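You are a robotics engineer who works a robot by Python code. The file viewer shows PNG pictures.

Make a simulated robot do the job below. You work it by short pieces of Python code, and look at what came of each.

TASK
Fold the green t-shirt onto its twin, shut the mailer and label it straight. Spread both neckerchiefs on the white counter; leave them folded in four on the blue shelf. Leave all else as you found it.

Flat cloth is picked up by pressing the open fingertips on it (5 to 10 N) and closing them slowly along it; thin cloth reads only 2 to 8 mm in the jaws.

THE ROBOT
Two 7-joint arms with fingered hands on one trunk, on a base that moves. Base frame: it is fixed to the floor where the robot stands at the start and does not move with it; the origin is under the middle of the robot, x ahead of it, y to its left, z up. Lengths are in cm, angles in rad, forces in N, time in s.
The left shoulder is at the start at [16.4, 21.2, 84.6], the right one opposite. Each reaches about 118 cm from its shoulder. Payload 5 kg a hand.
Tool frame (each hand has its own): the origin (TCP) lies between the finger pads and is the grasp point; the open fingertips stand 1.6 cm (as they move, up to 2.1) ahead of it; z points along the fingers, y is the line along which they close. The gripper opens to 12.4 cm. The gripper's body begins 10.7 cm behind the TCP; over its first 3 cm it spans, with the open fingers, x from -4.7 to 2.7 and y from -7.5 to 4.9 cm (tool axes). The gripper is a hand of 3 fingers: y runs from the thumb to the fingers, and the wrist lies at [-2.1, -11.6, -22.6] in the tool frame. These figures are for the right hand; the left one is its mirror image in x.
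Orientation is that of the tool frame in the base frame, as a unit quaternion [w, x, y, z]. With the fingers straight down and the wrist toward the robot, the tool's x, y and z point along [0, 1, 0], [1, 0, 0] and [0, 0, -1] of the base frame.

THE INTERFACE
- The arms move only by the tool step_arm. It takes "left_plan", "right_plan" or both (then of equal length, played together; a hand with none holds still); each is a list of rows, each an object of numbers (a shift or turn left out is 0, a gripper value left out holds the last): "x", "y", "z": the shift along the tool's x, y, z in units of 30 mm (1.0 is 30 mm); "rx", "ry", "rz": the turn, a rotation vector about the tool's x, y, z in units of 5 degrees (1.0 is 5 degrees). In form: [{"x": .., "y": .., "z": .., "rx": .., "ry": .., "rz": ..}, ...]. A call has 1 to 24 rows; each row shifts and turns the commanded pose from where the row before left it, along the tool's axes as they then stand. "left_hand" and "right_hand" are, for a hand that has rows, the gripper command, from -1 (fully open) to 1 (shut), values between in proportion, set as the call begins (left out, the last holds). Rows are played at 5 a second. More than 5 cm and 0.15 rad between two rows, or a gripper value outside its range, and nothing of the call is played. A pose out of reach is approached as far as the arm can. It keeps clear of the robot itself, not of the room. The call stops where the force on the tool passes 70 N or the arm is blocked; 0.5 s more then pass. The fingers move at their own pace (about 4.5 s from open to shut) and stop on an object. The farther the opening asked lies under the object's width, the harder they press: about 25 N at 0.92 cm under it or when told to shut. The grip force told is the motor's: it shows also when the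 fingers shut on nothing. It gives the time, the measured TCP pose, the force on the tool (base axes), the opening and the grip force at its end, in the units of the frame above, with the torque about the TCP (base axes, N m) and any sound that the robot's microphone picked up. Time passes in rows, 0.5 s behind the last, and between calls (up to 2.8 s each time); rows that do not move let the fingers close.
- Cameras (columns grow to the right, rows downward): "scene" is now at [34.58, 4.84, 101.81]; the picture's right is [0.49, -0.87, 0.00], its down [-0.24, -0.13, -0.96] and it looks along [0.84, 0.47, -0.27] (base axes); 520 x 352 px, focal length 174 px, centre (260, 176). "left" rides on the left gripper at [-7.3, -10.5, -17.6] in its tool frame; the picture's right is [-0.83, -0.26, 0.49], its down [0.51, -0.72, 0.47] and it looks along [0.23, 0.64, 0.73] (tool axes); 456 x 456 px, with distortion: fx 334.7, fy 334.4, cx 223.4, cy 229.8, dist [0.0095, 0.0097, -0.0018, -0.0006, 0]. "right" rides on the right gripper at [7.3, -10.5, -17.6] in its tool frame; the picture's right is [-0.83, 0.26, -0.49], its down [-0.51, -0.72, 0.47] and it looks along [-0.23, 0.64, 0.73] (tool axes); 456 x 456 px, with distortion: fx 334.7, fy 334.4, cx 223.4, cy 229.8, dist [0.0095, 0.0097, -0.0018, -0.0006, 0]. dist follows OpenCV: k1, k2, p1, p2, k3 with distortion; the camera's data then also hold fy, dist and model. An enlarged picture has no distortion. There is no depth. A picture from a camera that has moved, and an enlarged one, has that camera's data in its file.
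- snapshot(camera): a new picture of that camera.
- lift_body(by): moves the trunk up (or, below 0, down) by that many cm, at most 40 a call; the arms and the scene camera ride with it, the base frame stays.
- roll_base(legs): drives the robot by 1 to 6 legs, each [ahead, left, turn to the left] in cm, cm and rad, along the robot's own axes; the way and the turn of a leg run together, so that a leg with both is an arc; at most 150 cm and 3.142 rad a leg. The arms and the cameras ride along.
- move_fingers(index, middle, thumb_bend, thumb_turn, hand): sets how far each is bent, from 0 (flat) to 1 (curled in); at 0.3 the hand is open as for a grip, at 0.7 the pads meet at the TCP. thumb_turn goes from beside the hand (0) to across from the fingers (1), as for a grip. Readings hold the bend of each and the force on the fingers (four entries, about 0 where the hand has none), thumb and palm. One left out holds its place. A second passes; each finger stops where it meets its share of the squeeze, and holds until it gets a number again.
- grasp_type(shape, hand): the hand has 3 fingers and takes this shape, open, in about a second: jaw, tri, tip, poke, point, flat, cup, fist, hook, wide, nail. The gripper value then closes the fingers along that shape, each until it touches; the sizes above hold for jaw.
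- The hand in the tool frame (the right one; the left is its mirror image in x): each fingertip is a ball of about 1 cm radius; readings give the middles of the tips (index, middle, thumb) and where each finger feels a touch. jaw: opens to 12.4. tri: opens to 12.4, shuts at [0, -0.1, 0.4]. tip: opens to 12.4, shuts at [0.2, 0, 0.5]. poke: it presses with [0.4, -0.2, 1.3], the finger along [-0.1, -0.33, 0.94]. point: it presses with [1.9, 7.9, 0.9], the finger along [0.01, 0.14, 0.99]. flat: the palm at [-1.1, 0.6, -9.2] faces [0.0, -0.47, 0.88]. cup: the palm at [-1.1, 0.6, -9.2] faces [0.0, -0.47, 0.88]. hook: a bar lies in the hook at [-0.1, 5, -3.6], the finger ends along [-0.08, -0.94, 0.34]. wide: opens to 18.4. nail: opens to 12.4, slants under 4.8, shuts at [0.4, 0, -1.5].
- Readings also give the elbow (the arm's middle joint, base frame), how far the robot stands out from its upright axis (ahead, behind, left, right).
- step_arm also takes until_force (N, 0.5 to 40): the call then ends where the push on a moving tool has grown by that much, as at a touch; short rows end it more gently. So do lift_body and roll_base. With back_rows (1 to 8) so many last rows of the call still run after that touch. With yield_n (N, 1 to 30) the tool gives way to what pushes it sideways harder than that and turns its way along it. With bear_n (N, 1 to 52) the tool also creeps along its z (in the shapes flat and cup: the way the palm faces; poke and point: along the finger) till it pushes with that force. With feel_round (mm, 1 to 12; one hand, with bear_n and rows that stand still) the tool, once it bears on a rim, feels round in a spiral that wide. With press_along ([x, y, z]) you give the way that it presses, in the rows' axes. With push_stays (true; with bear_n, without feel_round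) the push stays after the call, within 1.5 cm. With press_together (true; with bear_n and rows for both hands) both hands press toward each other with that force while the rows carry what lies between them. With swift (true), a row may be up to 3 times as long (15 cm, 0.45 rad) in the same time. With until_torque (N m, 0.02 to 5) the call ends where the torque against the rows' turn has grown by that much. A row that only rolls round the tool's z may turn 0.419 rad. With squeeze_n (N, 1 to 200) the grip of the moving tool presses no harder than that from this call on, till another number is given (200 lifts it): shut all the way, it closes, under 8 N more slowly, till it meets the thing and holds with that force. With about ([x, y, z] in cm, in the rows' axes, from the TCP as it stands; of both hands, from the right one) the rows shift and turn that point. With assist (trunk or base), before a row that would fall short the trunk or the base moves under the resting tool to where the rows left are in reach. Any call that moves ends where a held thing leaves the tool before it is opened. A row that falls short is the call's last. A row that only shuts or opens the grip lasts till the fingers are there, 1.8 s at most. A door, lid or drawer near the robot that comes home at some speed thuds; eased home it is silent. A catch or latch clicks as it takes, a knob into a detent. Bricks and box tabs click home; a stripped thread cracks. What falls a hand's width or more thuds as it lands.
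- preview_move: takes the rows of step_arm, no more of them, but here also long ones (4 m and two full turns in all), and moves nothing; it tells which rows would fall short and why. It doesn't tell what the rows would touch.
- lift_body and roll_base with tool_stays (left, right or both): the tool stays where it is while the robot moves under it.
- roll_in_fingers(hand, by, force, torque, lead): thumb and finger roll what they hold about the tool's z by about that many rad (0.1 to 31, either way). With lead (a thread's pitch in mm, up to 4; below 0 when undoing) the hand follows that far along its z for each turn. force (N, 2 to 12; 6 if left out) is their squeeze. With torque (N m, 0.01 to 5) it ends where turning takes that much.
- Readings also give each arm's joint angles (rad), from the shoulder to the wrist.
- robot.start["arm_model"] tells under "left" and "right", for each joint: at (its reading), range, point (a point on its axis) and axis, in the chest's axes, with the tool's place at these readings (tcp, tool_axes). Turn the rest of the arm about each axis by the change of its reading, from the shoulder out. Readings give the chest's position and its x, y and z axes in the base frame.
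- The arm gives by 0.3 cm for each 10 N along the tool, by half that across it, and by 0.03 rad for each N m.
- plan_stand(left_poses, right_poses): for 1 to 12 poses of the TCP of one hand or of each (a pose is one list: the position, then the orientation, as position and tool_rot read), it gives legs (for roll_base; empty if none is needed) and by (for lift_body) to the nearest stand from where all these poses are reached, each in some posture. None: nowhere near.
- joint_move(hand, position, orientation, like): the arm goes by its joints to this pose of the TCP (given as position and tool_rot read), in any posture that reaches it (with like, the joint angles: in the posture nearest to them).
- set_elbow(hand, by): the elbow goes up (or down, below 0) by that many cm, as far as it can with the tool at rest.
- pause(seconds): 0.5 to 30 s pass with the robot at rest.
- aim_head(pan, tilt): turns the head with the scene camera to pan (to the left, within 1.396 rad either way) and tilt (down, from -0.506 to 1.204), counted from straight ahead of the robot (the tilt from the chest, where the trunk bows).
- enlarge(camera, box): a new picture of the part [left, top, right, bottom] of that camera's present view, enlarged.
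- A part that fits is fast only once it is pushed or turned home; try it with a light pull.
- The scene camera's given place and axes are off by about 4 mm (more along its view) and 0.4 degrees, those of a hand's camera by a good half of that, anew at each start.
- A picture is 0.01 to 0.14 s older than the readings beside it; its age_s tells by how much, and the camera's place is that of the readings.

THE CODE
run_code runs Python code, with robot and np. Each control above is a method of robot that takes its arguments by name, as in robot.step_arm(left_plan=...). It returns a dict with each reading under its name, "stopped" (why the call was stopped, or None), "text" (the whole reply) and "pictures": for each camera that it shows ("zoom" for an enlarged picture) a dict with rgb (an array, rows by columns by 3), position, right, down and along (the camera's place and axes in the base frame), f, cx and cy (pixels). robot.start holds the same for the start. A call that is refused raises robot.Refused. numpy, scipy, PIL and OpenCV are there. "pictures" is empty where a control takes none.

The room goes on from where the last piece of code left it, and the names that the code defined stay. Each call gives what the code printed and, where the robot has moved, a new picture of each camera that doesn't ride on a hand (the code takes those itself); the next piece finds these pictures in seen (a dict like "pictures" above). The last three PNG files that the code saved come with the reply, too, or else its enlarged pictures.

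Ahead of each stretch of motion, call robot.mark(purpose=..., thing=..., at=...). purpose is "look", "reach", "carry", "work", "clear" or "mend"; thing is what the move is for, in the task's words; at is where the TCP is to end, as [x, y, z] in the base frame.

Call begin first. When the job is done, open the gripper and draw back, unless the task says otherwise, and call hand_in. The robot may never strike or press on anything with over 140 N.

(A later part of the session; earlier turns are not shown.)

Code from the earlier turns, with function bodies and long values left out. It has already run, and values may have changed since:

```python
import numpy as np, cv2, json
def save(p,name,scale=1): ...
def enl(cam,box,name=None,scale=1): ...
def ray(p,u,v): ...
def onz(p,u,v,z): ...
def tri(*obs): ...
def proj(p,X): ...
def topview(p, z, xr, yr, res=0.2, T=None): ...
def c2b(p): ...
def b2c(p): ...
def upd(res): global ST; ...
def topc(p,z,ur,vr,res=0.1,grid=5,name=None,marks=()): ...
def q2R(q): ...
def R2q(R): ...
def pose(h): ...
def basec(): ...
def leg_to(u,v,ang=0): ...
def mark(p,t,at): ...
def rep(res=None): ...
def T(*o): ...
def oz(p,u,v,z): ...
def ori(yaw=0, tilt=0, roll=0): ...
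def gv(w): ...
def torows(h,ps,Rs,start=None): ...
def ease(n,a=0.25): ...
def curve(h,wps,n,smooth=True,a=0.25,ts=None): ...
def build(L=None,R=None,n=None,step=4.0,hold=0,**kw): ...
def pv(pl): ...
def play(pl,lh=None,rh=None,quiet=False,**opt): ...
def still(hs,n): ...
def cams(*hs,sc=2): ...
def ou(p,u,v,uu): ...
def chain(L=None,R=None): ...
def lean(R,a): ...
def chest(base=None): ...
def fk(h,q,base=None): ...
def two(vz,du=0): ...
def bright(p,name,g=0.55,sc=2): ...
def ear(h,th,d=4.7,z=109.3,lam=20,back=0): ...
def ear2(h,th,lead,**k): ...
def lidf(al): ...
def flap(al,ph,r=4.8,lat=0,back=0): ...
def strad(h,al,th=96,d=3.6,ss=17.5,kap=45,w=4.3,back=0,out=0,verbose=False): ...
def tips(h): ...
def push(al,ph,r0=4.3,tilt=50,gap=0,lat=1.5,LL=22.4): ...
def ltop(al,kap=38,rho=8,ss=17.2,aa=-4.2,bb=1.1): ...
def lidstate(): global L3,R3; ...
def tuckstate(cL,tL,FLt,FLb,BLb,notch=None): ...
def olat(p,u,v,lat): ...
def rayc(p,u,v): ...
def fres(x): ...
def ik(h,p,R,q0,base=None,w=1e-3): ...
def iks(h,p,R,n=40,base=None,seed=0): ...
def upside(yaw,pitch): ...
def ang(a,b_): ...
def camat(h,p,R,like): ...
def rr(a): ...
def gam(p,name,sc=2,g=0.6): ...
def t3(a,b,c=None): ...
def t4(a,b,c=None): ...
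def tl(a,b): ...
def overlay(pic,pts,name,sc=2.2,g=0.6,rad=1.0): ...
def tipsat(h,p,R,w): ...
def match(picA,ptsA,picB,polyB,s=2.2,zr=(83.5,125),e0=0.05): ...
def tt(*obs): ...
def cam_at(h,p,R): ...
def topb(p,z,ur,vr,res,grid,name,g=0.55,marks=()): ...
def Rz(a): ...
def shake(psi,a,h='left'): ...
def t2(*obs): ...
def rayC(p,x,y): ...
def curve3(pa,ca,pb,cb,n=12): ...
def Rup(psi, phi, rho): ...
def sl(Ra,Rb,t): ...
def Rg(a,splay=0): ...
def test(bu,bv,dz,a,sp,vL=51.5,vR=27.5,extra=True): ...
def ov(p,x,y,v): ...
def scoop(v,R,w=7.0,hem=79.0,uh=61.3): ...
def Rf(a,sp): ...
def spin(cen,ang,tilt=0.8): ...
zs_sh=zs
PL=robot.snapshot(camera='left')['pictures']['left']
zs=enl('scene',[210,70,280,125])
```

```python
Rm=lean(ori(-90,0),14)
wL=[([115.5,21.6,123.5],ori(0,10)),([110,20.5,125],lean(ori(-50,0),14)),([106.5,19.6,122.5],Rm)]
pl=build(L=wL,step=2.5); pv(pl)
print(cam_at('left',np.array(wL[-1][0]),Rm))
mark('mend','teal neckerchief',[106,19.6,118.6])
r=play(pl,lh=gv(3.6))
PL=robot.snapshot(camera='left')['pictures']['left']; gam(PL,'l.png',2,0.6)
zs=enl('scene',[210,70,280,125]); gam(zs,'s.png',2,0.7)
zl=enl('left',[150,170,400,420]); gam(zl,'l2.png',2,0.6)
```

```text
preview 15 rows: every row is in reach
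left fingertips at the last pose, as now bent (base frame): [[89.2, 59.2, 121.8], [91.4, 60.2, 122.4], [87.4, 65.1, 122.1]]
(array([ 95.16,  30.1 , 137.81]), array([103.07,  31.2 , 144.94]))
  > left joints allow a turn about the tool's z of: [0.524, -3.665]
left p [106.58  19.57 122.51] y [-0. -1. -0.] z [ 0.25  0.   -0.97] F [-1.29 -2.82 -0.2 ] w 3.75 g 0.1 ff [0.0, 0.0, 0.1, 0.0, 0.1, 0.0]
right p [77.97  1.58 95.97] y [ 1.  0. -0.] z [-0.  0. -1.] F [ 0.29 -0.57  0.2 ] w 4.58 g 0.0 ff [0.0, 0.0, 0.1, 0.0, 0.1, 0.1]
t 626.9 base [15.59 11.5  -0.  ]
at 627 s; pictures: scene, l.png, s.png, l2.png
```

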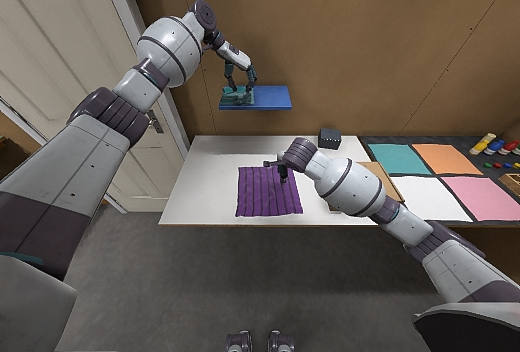

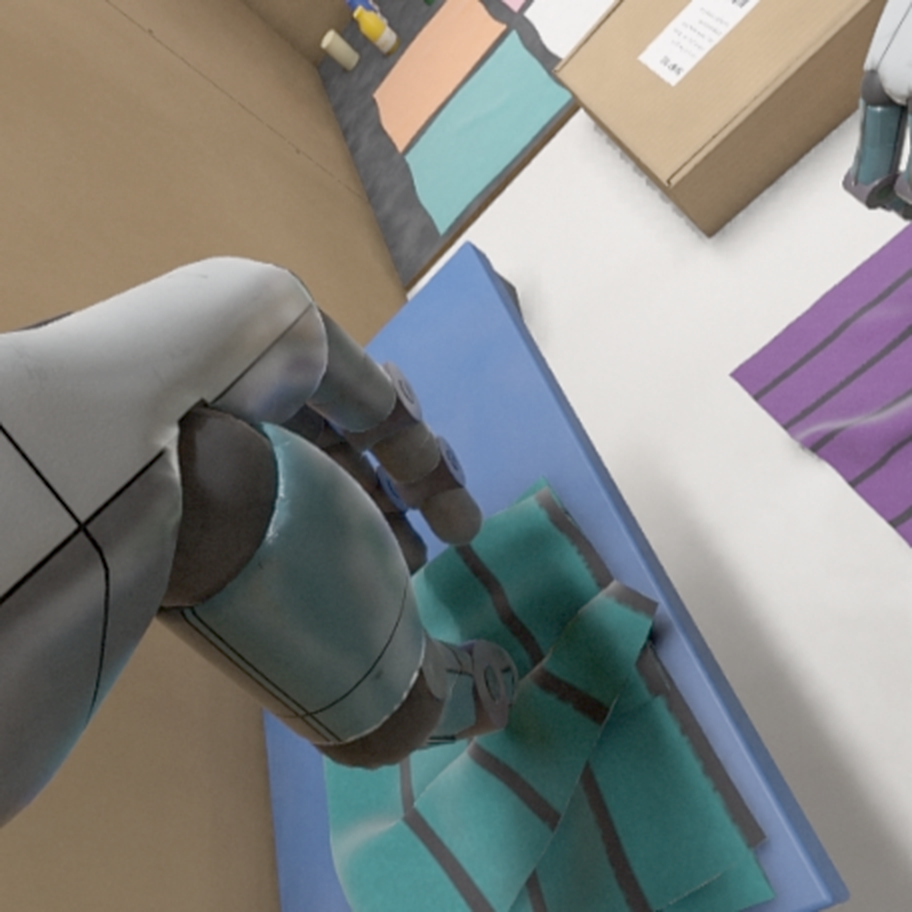

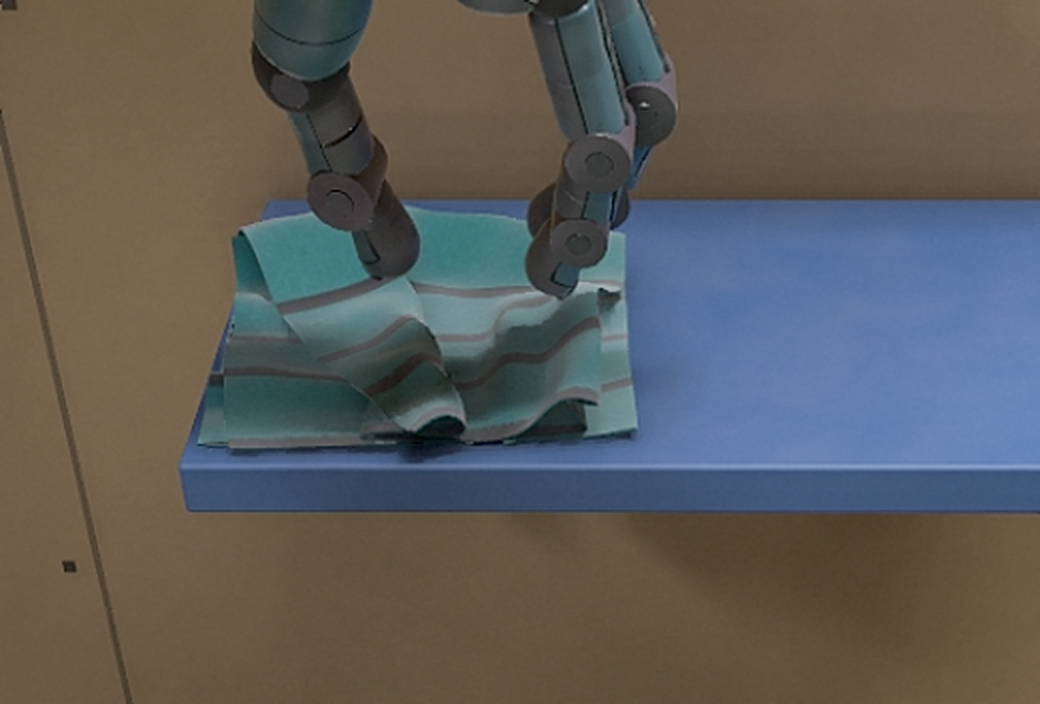

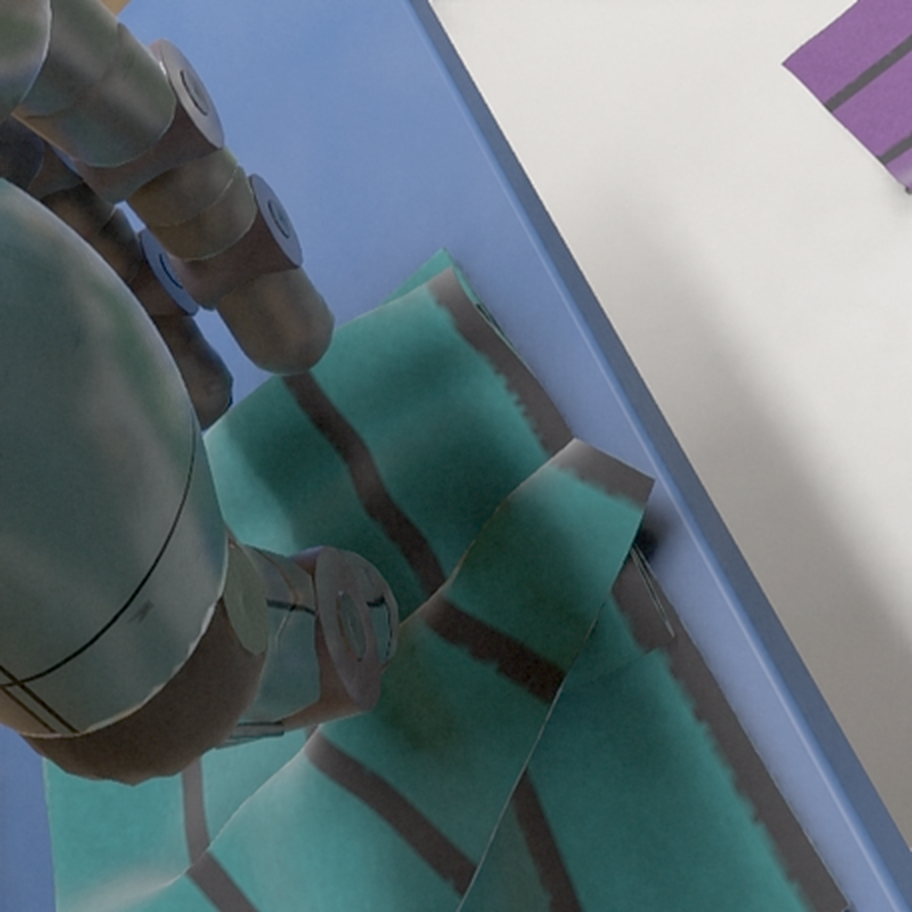

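```python
print('corner',t2((zl,654,480),(zs,413,432)),'crest of pleat',t2((zl,577,438),(zs,450,413)))
print('s7 edge',t2((zl,555,692),(zs,366,395)),'s7 crest',t2((zl,432,603),(zs,430,361)))
print('s6 edge',t2((zl,470,882),(zs,320,360)),'s6 crest',t2((zl,312,742),(zs,412,316)))
print('right corner top',t2((zl,430,285),(zs,597,404)),'bottom',t2((zl,443,250),(zs,637,430)))
print('left corner 2nd',t2((PL,766,840),(zs,229,448)),'bottom',t2((PL,775,898),(zs,198,445)),'shelf',t2((PL,835,893),(zs,180,466)))
print('shelf right',t2((PL,468,242),(zs_sh,795,408)))
topb(PL,117.0,(100,122),(10,32),0.025,1,'tl.png')
```

```text
corner (array([102.3,  21.3, 116.7]), array([0.36, 0.36])) crest of pleat (array([103.1,  20. , 117. ]), array([0.44, 0.44]))
s7 edge (array([106.3,  23.4, 116. ]), array([0.31, 0.31])) s7 crest (array([107.5,  21.1, 116.8]), array([0.45, 0.45]))
s6 edge (array([109.8,  25.5, 115.6]), array([0.28, 0.28])) s6 crest (array([111.6,  22.1, 116.6]), array([0.45, 0.45]))
right corner top (array([104.5,  15. , 116.8]), array([0.57, 0.57])) bottom (array([104.3,  13.7, 115.9]), array([0.49, 0.49]))
left corner 2nd (array([103.5,  28.1, 115.3]), array([0.13, 0.13])) bottom (array([104.1,  29.3, 115.1]), array([0.1, 0.1])) shelf (array([102.5,  29.7, 115.1]), array([0.11, 0.11]))
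shelf right (array([102.2,  -2.9, 115.8]), array([0.55, 0.55]))
at 627 s; pictures: tl.png
```

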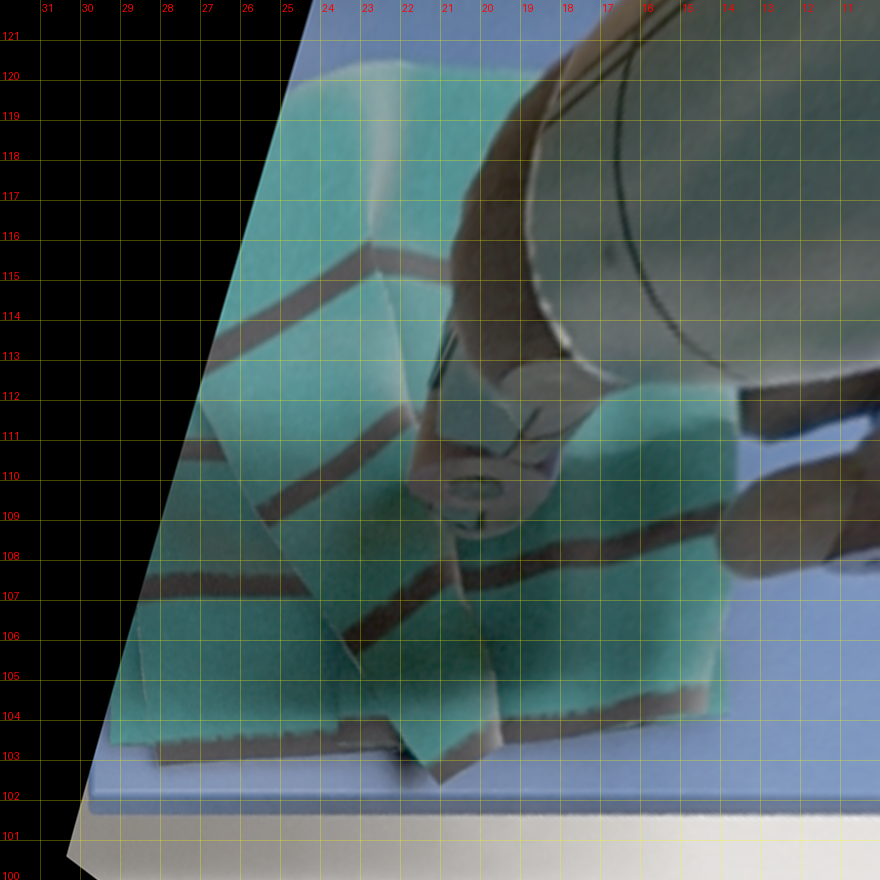

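```python
Rm=lean(ori(-90,0.5),12); dn=[float(x) for x in Rm.T@np.array([0,0,-1.])]
r=play(build(L=[([106.2,18.9,118.6],Rm)],step=1.3),lh=gv(4.2),quiet=True)
t0=b2c(np.array(r['left_wrist_torque']))
r=play(still(['left'],9),bear_n=4,press_along=dn)
print(t0,b2c(np.array(r['left_wrist_torque'])),tips('left'))
zs=enl('scene',[210,70,280,125]); gam(zs,'s.png',2,0.7)
zl=enl('left',[150,170,400,420]); gam(zl,'l2.png',2,0.6)
```

```text
> left joints allow a turn about the tool's z of: [0.524, -3.665]
left p [106.07  18.9  118.38] y [-0.   -1.    0.01] z [ 0.2  -0.01 -0.98] F [-0.09 -1.39  3.2 ] w 4.28 g 0.0 ff [0.1, 0.0, 0.0, 0.0, 0.1, 0.0]
right p [77.93  1.58 95.94] y [ 1.  0. -0.] z [-0.  0. -1.] F [-0.28 -0.86 -0.2 ] w 4.58 g 0.1 ff [0.0, 0.0, 0.1, 0.0, 0.0, 0.0]
t 630.0 base [15.59 11.5  -0.  ]
[ 0.35 -0.14  0.11] [ 0.23 -0.1   0.11] [[105.29  15.89 117.74]
 [107.63  15.83 118.18]
 [106.1   22.07 118.04]]
at 630 s; pictures: scene, s.png, l2.png
```

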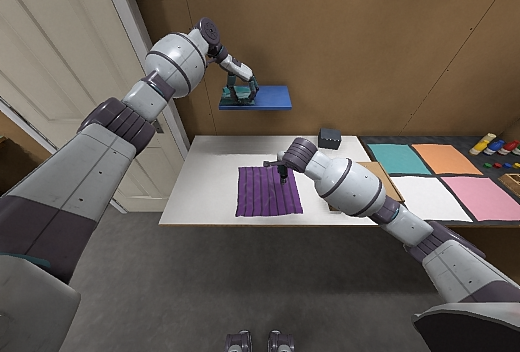

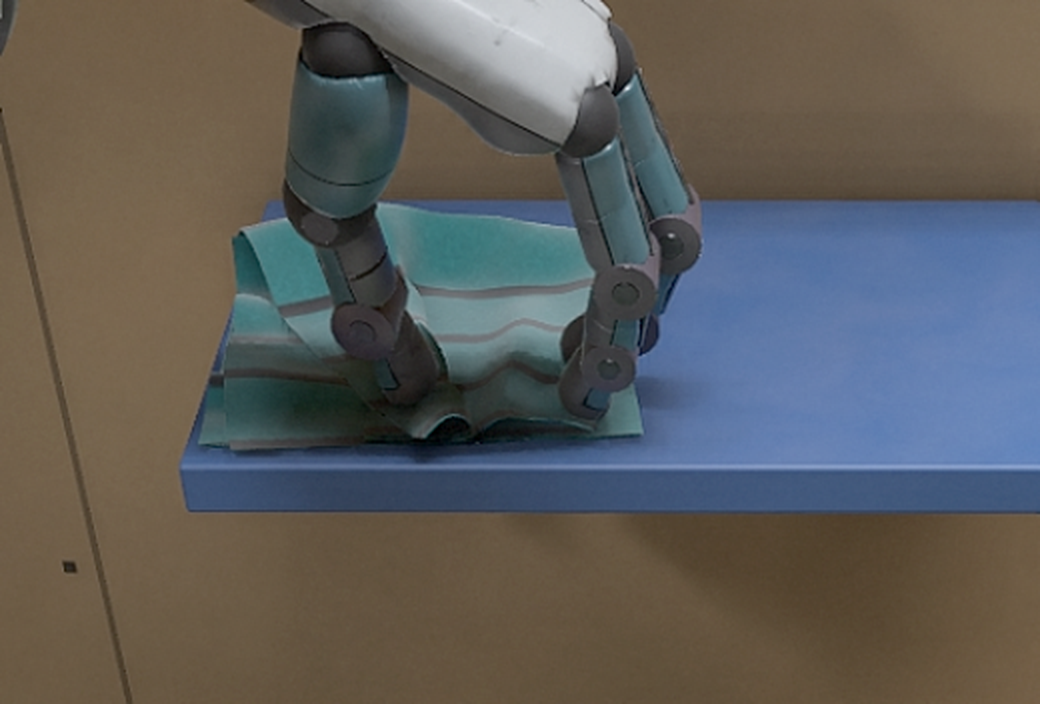

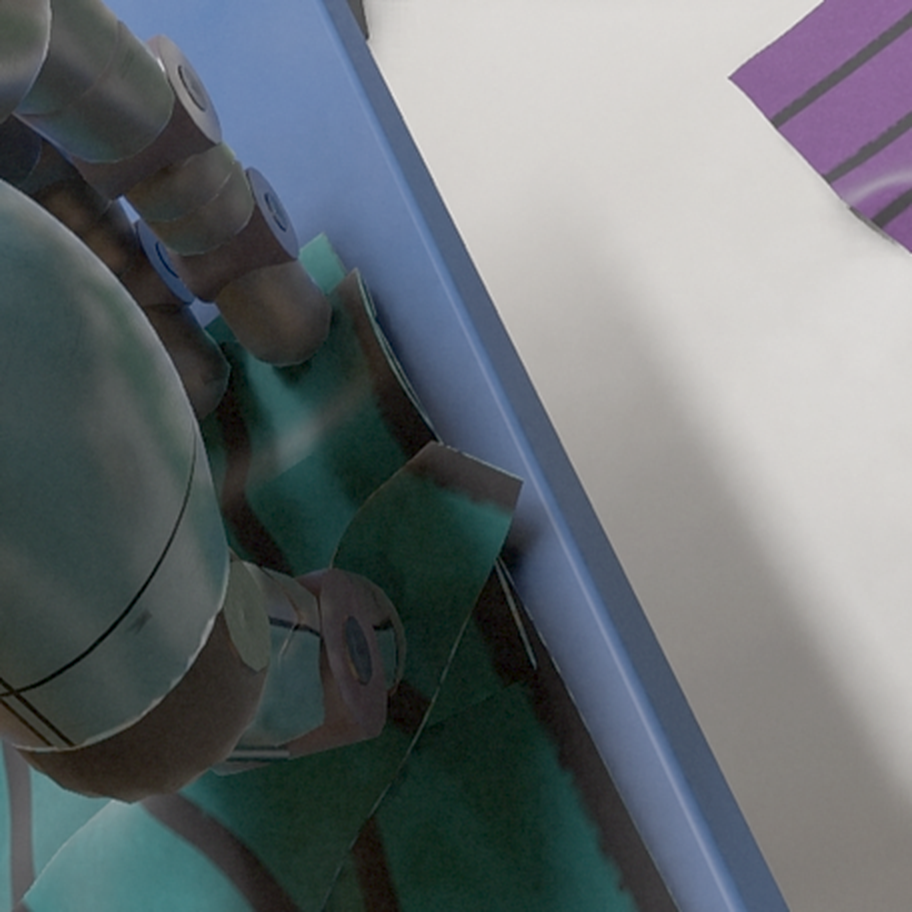

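```python
p,R=pose('left')
R1=lean(ori(-92,2.3),12); R2_=lean(ori(-94,2.8),12)
r=play(build(L=[(p+[0.3,0.9,-0.1],R1),(p+[0.7,1.9,-0.2],R2_)],n=10,a=0.1,hold=1),lh=gv(9.6),bear_n=4,press_along=dn)
print(t0,b2c(np.array(r['left_wrist_torque'])),tips('left'))
zs=enl('scene',[210,70,280,125]); gam(zs,'s.png',2,0.7)
PL=robot.snapshot(camera='left')['pictures']['left']; gam(PL,'l.png',2,0.55)
```

```text
> left joints allow a turn about the tool's z of: [0.349, -3.665]
left p [106.75  20.75 118.13] y [-0.07 -1.    0.03] z [ 0.2  -0.04 -0.98] F [-1.74 -2.83  4.1 ] w 8.76 g 0.4 ff [0.0, 0.1, 0.1, 0.0, 0.0, 0.0]
right p [77.93  1.55 96.  ] y [ 1.  0. -0.] z [-0.  0. -1.] F [-0.1  -0.94 -0.1 ] w 4.58 g 0.0 ff [0.0, 0.0, 0.0, 0.0, 0.0, 0.1]
t 632.7 base [15.59 11.5  -0.  ]
[ 0.35 -0.14  0.11] [ 0.62 -0.18  0.13] [[105.68  15.42 117.63]
 [108.09  15.39 118.1 ]
 [107.25  26.14 117.66]]
at 633 s; pictures: scene, s.png, l.png
```

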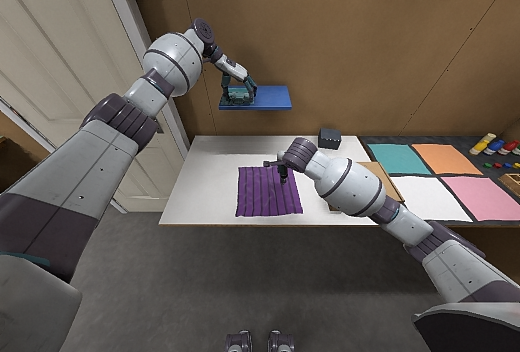

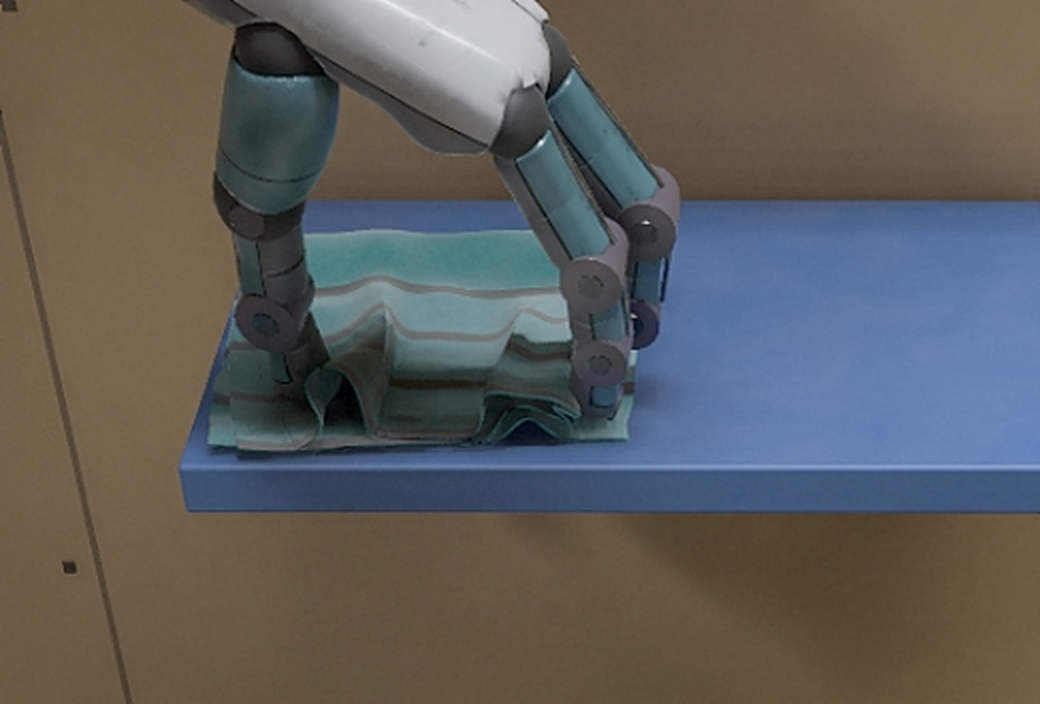

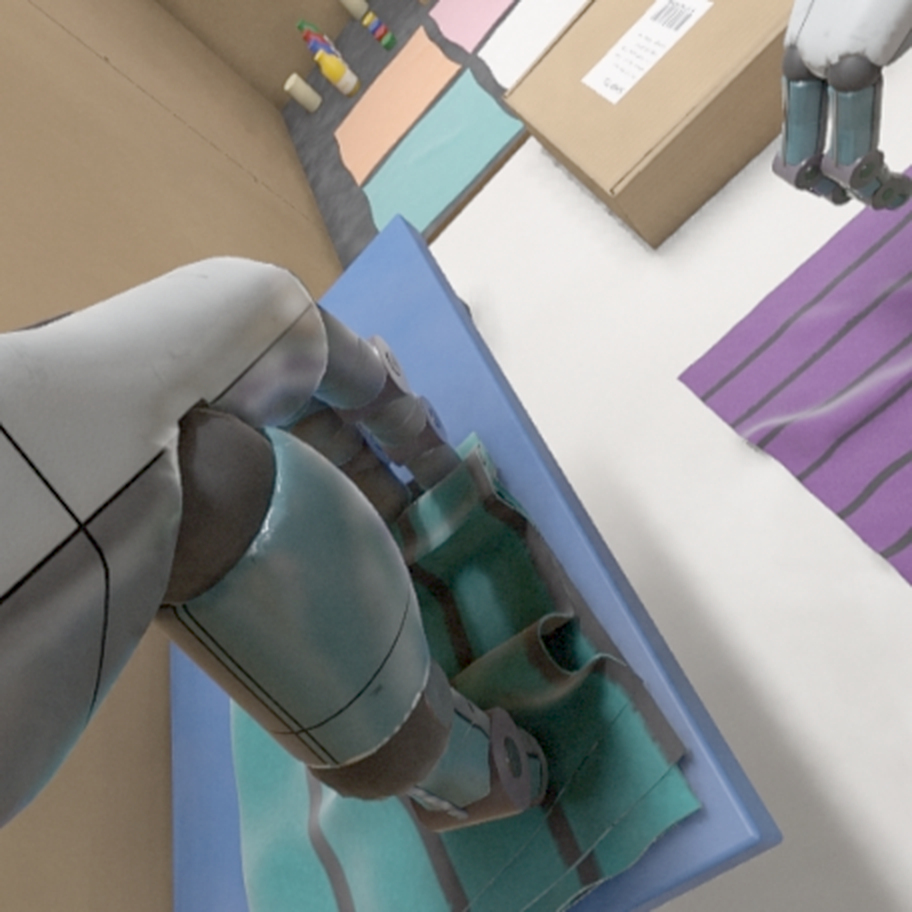

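```python
p,R=pose('left')
R3=lean(ori(-94,1.5),12)
r=play(build(L=[(p,R3)],n=2,hold=2),bear_n=4,press_along=dn,quiet=True)
print(b2c(np.array(r['left_wrist_torque']))-t0,r['left_contact_force'])
p,R=pose('left')
r=play(build(L=[(p+[0,0.4,0],lean(ori(-94,1.9),12))],n=7,a=0.1,hold=1),lh=-1,bear_n=4,press_along=dn)
print(b2c(np.array(r['left_wrist_torque']))-t0,tips('left'))
zs=enl('scene',[210,70,280,125]); gam(zs,'s.png',2,0.7)
PL=robot.snapshot(camera='left')['pictures']['left']; gam(PL,'l.png',2,0.55)
```

```text
[0.02 0.01 0.  ] [-0.5, -2.9, 3.7]
  > left joints allow a turn about the tool's z of: [0.349, -3.665]
left p [106.75  21.26 117.87] y [-0.08 -1.    0.01] z [ 0.21 -0.02 -0.98] F [-1.84 -2.57  4.5 ] w 11.77 g 0.1 ff [0.0, 0.0, 0.1, 0.0, 0.0, 0.0]
right p [77.94  1.59 96.01] y [ 1.  0. -0.] z [-0.  0. -1.] F [-0.24 -0.99 -0.1 ] w 4.58 g 0.1 ff [0.1, 0.1, 0.1, 0.0, 0.0, 0.0]
t 636.5 base [15.59 11.5  -0.  ]
[ 0.43 -0.04  0.04] [[105.5   14.14 117.33]
 [107.87  14.06 117.79]
 [107.33  28.39 117.67]]
at 637 s; pictures: scene, s.png, l.png
```

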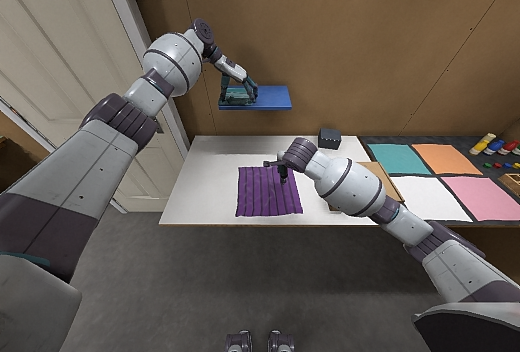

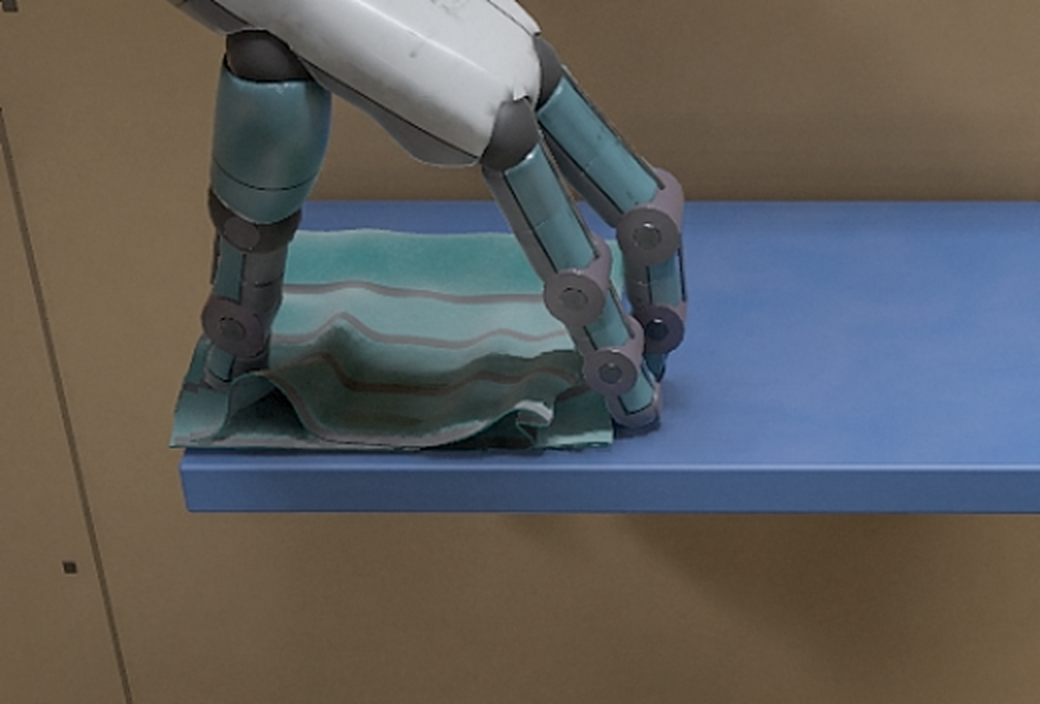

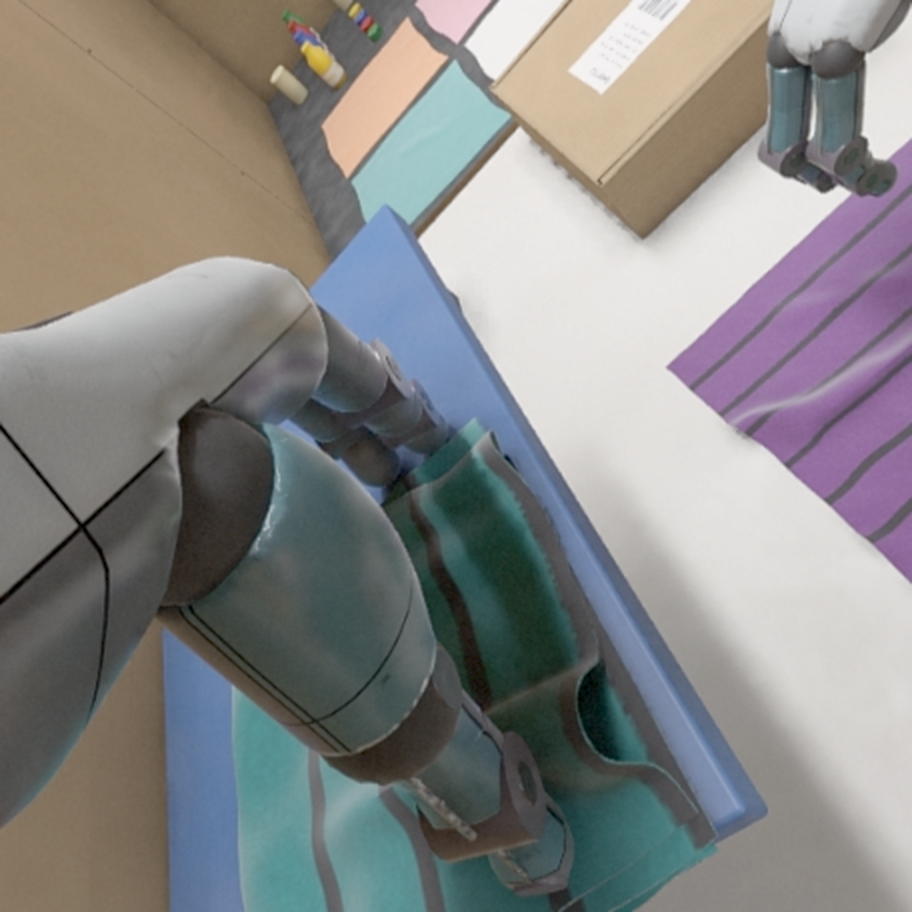

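```python
p,R=pose('left')
r=play(build(L=[(p+[0,0,3.2],lean(ori(-92,1.5),12))],n=3),quiet=True)
r=play(build(L=[([106.3,23.4,121.2],lean(ori(-90,1.5),12))],n=6,hold=2),lh=gv(7.6))
zs=enl('scene',[210,70,280,125]); gam(zs,'s.png',2,0.7)
PL=robot.snapshot(camera='left')['pictures']['left']; gam(PL,'l.png',2,0.55)
topb(PL,117.0,(100,122),(10,34),0.025,1,'tl.png')
```

```text
> left joints allow a turn about the tool's z of: [0.524, -3.665]
left p [106.32  23.4  121.19] y [-0.   -1.    0.03] z [ 0.21 -0.03 -0.98] F [-1.22 -2.41 -0.3 ] w 7.59 g 0.0 ff [0.1, 0.1, 0.2, 0.0, 0.1, 0.0]
right p [78.01  1.55 96.  ] y [ 1.  0. -0.] z [-0.  0. -1.] F [-0.06 -0.85  0.2 ] w 4.58 g 0.2 ff [0.0, 0.0, 0.0, 0.0, 0.0, 0.0]
t 642.4 base [15.6  11.49 -0.  ]
at 642 s; pictures: scene, s.png, l.png, tl.png
```

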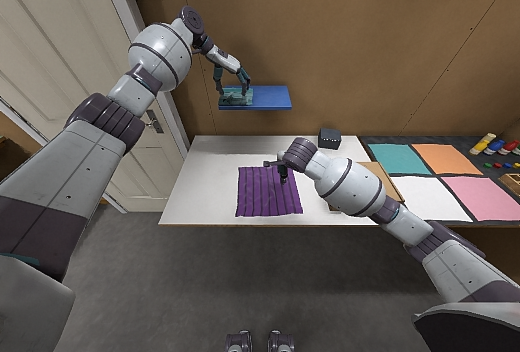

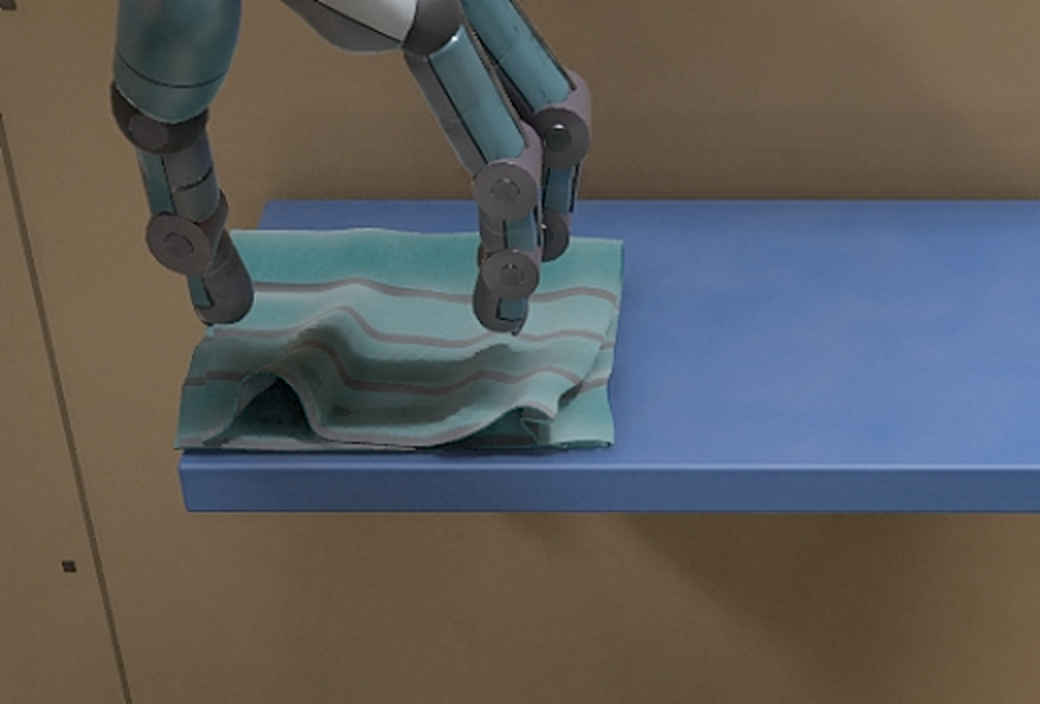

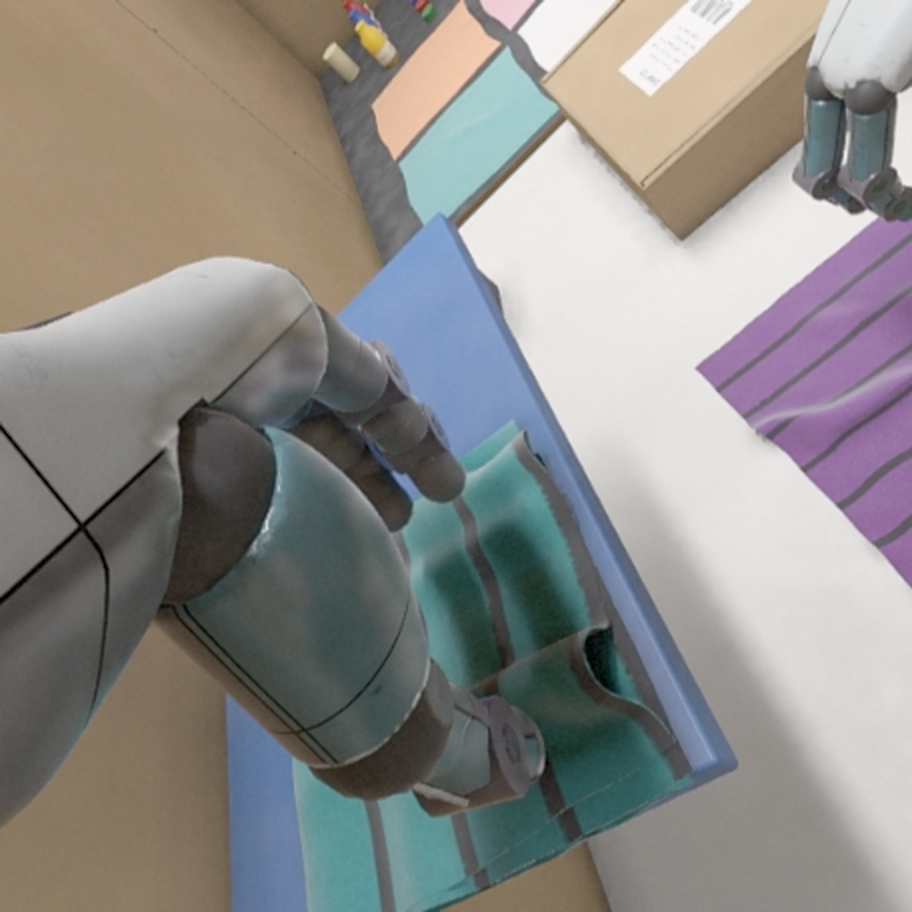

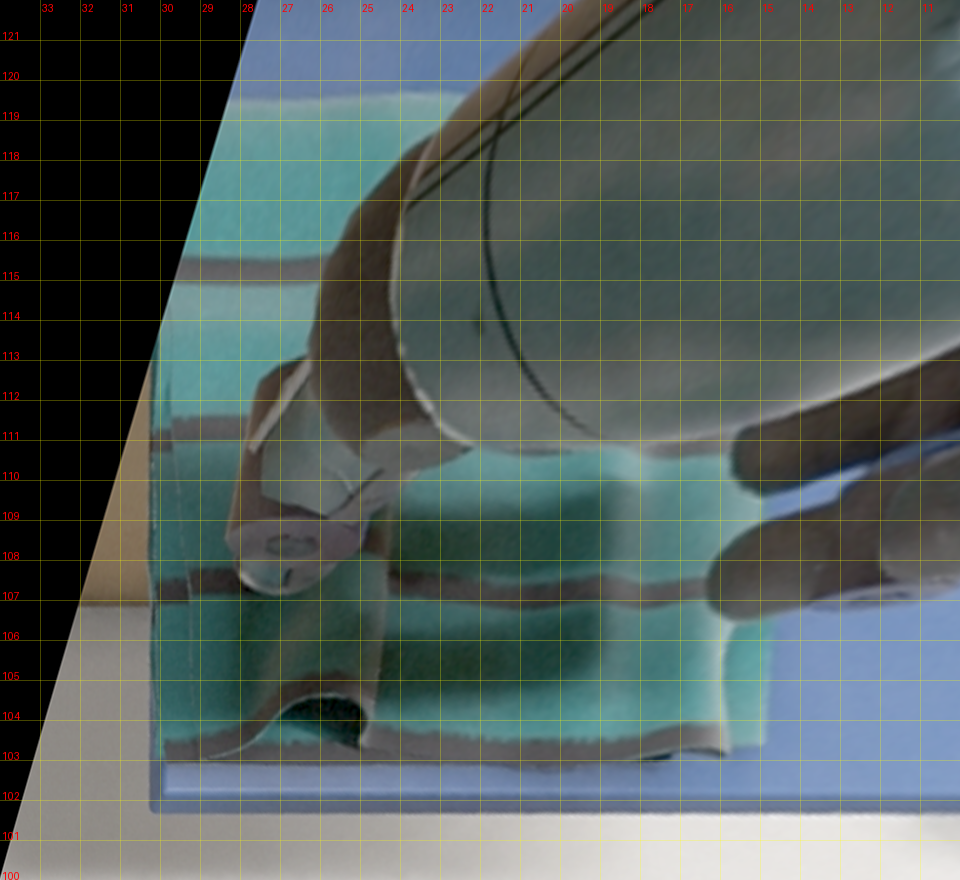

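```python
R4=lean(ori(-91,1.8),12)
r=play(build(L=[([105.7,23.75,118.6],R4)],n=3),quiet=True)
t0=b2c(np.array(r['left_wrist_torque']))
r=play(still(['left'],7),bear_n=4,press_along=dn,quiet=True)
print(b2c(np.array(r['left_wrist_torque']))-t0,b2c(np.array(r['left_contact_force'])),tips('left'))
p,R=pose('left')
r=play(build(L=[(p+[0.1,-1.6,0],R4)],n=6,a=0.1,hold=1),lh=gv(10.4),bear_n=4,press_along=dn)
print(b2c(np.array(r['left_wrist_torque']))-t0,tips('left'))
zs=enl('scene',[210,70,280,125]); gam(zs,'s.png',2,0.7)
PL=robot.snapshot(camera='left')['pictures']['left']; gam(PL,'l.png',2,0.55)
```

```text
[-0.02  0.05 -0.01] [-0.17 -1.57  5.2 ] [[104.76  19.01 117.65]
 [107.14  18.88 118.18]
 [105.9   28.69 117.81]]
  > left joints allow a turn about the tool's z of: [0.524, -3.84]
left p [105.74  22.15 118.17] y [-0.02 -1.    0.03] z [ 0.2  -0.03 -0.98] F [-1.67 -2.2   4.8 ] w 10.3 g 1.3 ff [0.0, 0.0, 0.1, 0.1, 0.0, 0.0]
right p [77.91  1.54 95.99] y [ 1.  0. -0.] z [-0.  0. -1.] F [ 0.16 -0.62 -0.1 ] w 4.58 g 0.0 ff [0.0, 0.0, 0.1, 0.0, 0.0, 0.1]
t 647.1 base [15.59 11.5  -0.  ]
[0.23 0.04 0.02] [[104.86  16.4  117.69]
 [107.27  16.29 118.2 ]
 [106.03  28.14 117.61]]
at 647 s; pictures: scene, s.png, l.png
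```

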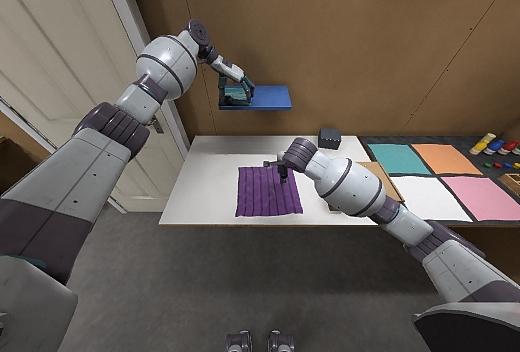

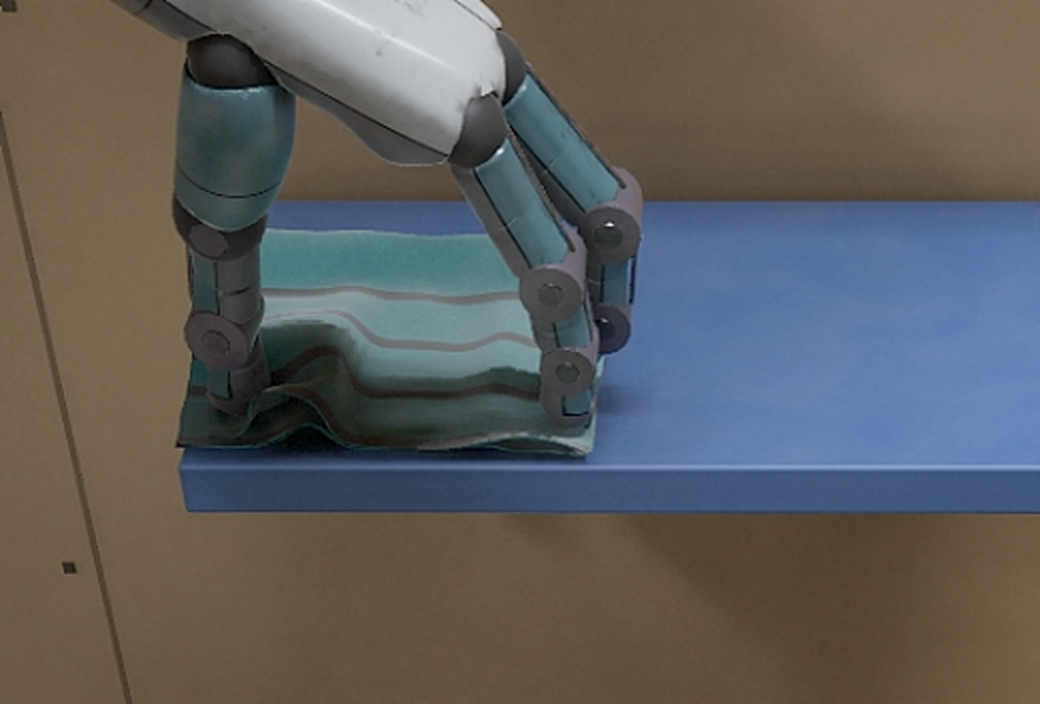

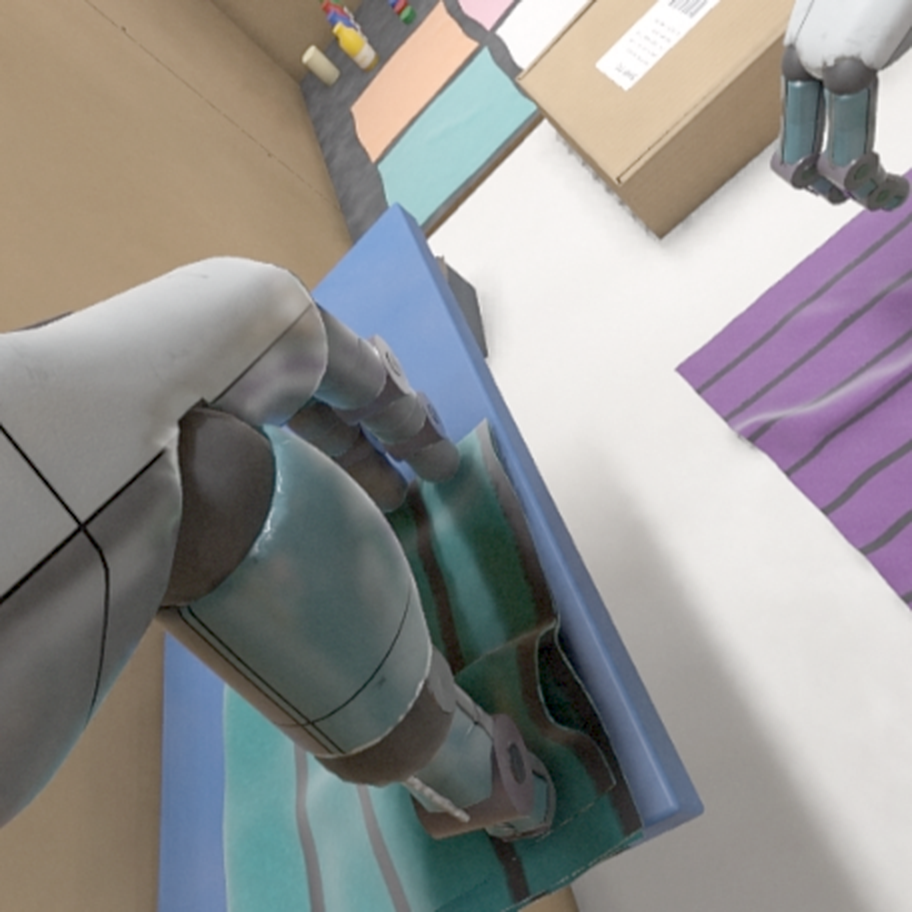

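```python
print(pose('left'), pose('right'))
print(dn, t0)
```

```text
(array([105.74,  22.15, 118.17]), array([[ 0.98, -0.02,  0.2 ],
       [-0.01, -1.  , -0.03],
       [ 0.2 ,  0.03, -0.98]])) (array([77.91,  1.54, 95.99]), array([[-0.,  1., -0.],
       [ 1.,  0.,  0.],
       [ 0., -0., -1.]]))
[-0.20791169081775931, -0.008535839760452895, 0.9781103558703813] [ 0.38 -0.18  0.13]
at 647 s; pictures: none, as the robot has not moved
```

```python
pl_=robot.snapshot(camera='left')['pictures']['left']; gam(pl_,'a.png',2,0.6)
z=enl('scene',[210,70,300,125]); gam(z,'b.png',1.5,0.7)
s=robot.snapshot(camera='scene')['pictures']['scene']; gam(s,'c.png',2,0.8)
rep(); print(tips('left'))
```

```text
left p [105.74  22.15 118.17] y [-0.02 -1.    0.03] z [ 0.2  -0.03 -0.98] F [-1.67 -2.2   4.8 ] w 10.3 g 1.3 ff [0.0, 0.0, 0.1, 0.1, 0.0, 0.0]
right p [77.91  1.54 95.99] y [ 1.  0. -0.] z [-0.  0. -1.] F [ 0.16 -0.62 -0.1 ] w 4.58 g 0.0 ff [0.0, 0.0, 0.1, 0.0, 0.0, 0.1]
t 647.1 base [15.59 11.5  -0.  ]
[[104.86  16.4  117.69]
 [107.27  16.29 118.2 ]
 [106.03  28.14 117.61]]
at 647 s; pictures: a.png, b.png, c.png
```

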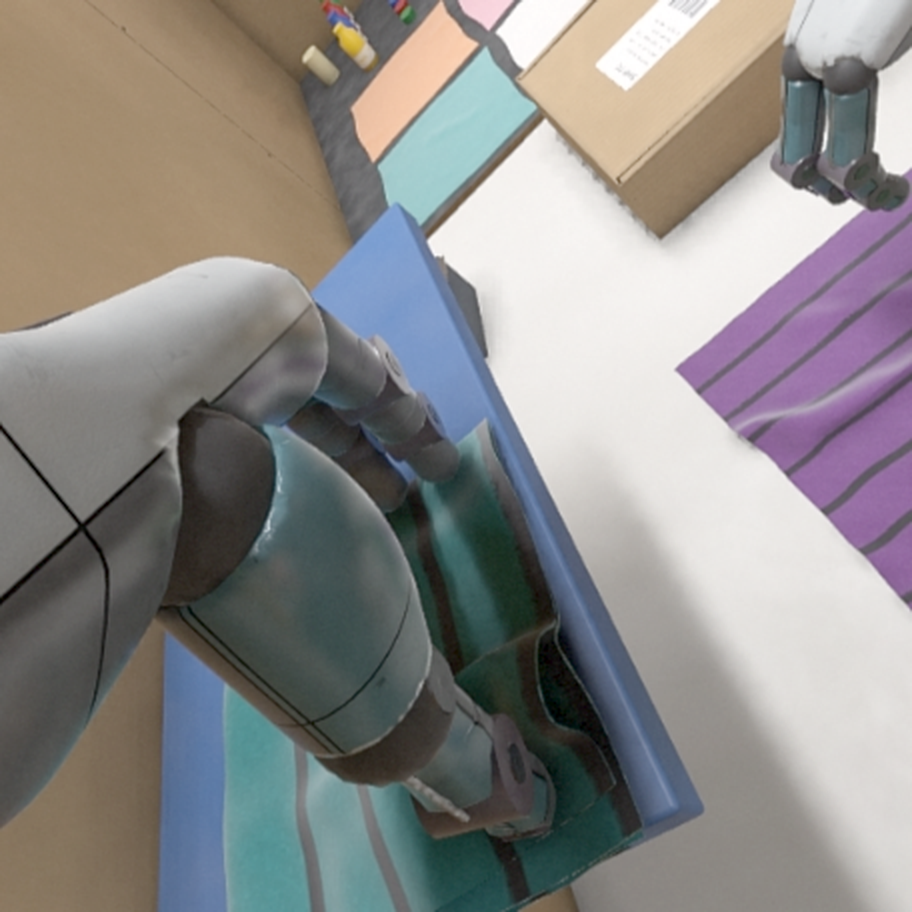

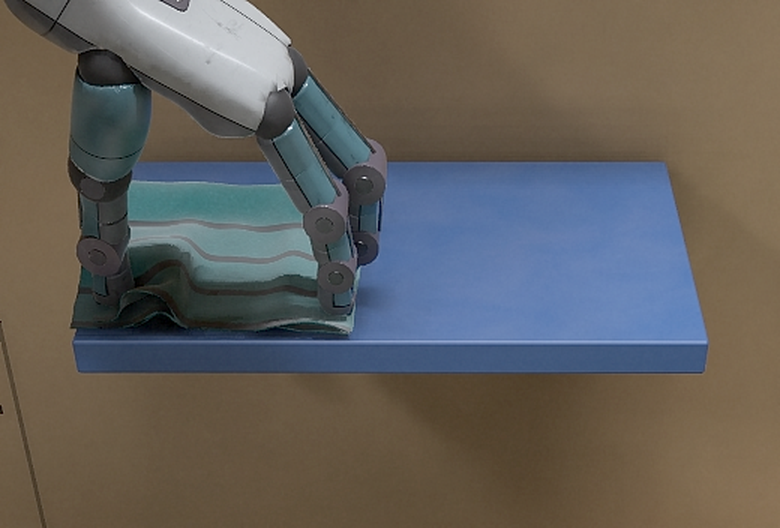

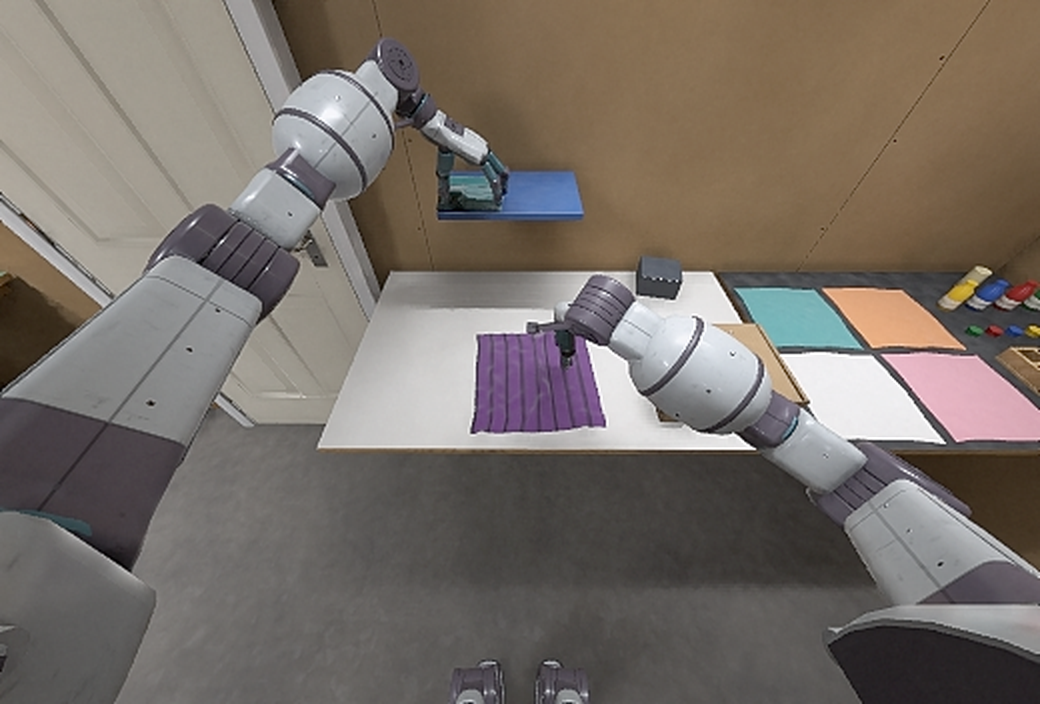

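```python
z=enl('scene',[213,85,258,112]); gam(z,'b.png',2,0.6)
z2=enl('left',[200,190,360,456]); gam(z2,'a.png',2,0.5)
```

```text
at 647 s; pictures: b.png, a.png
```

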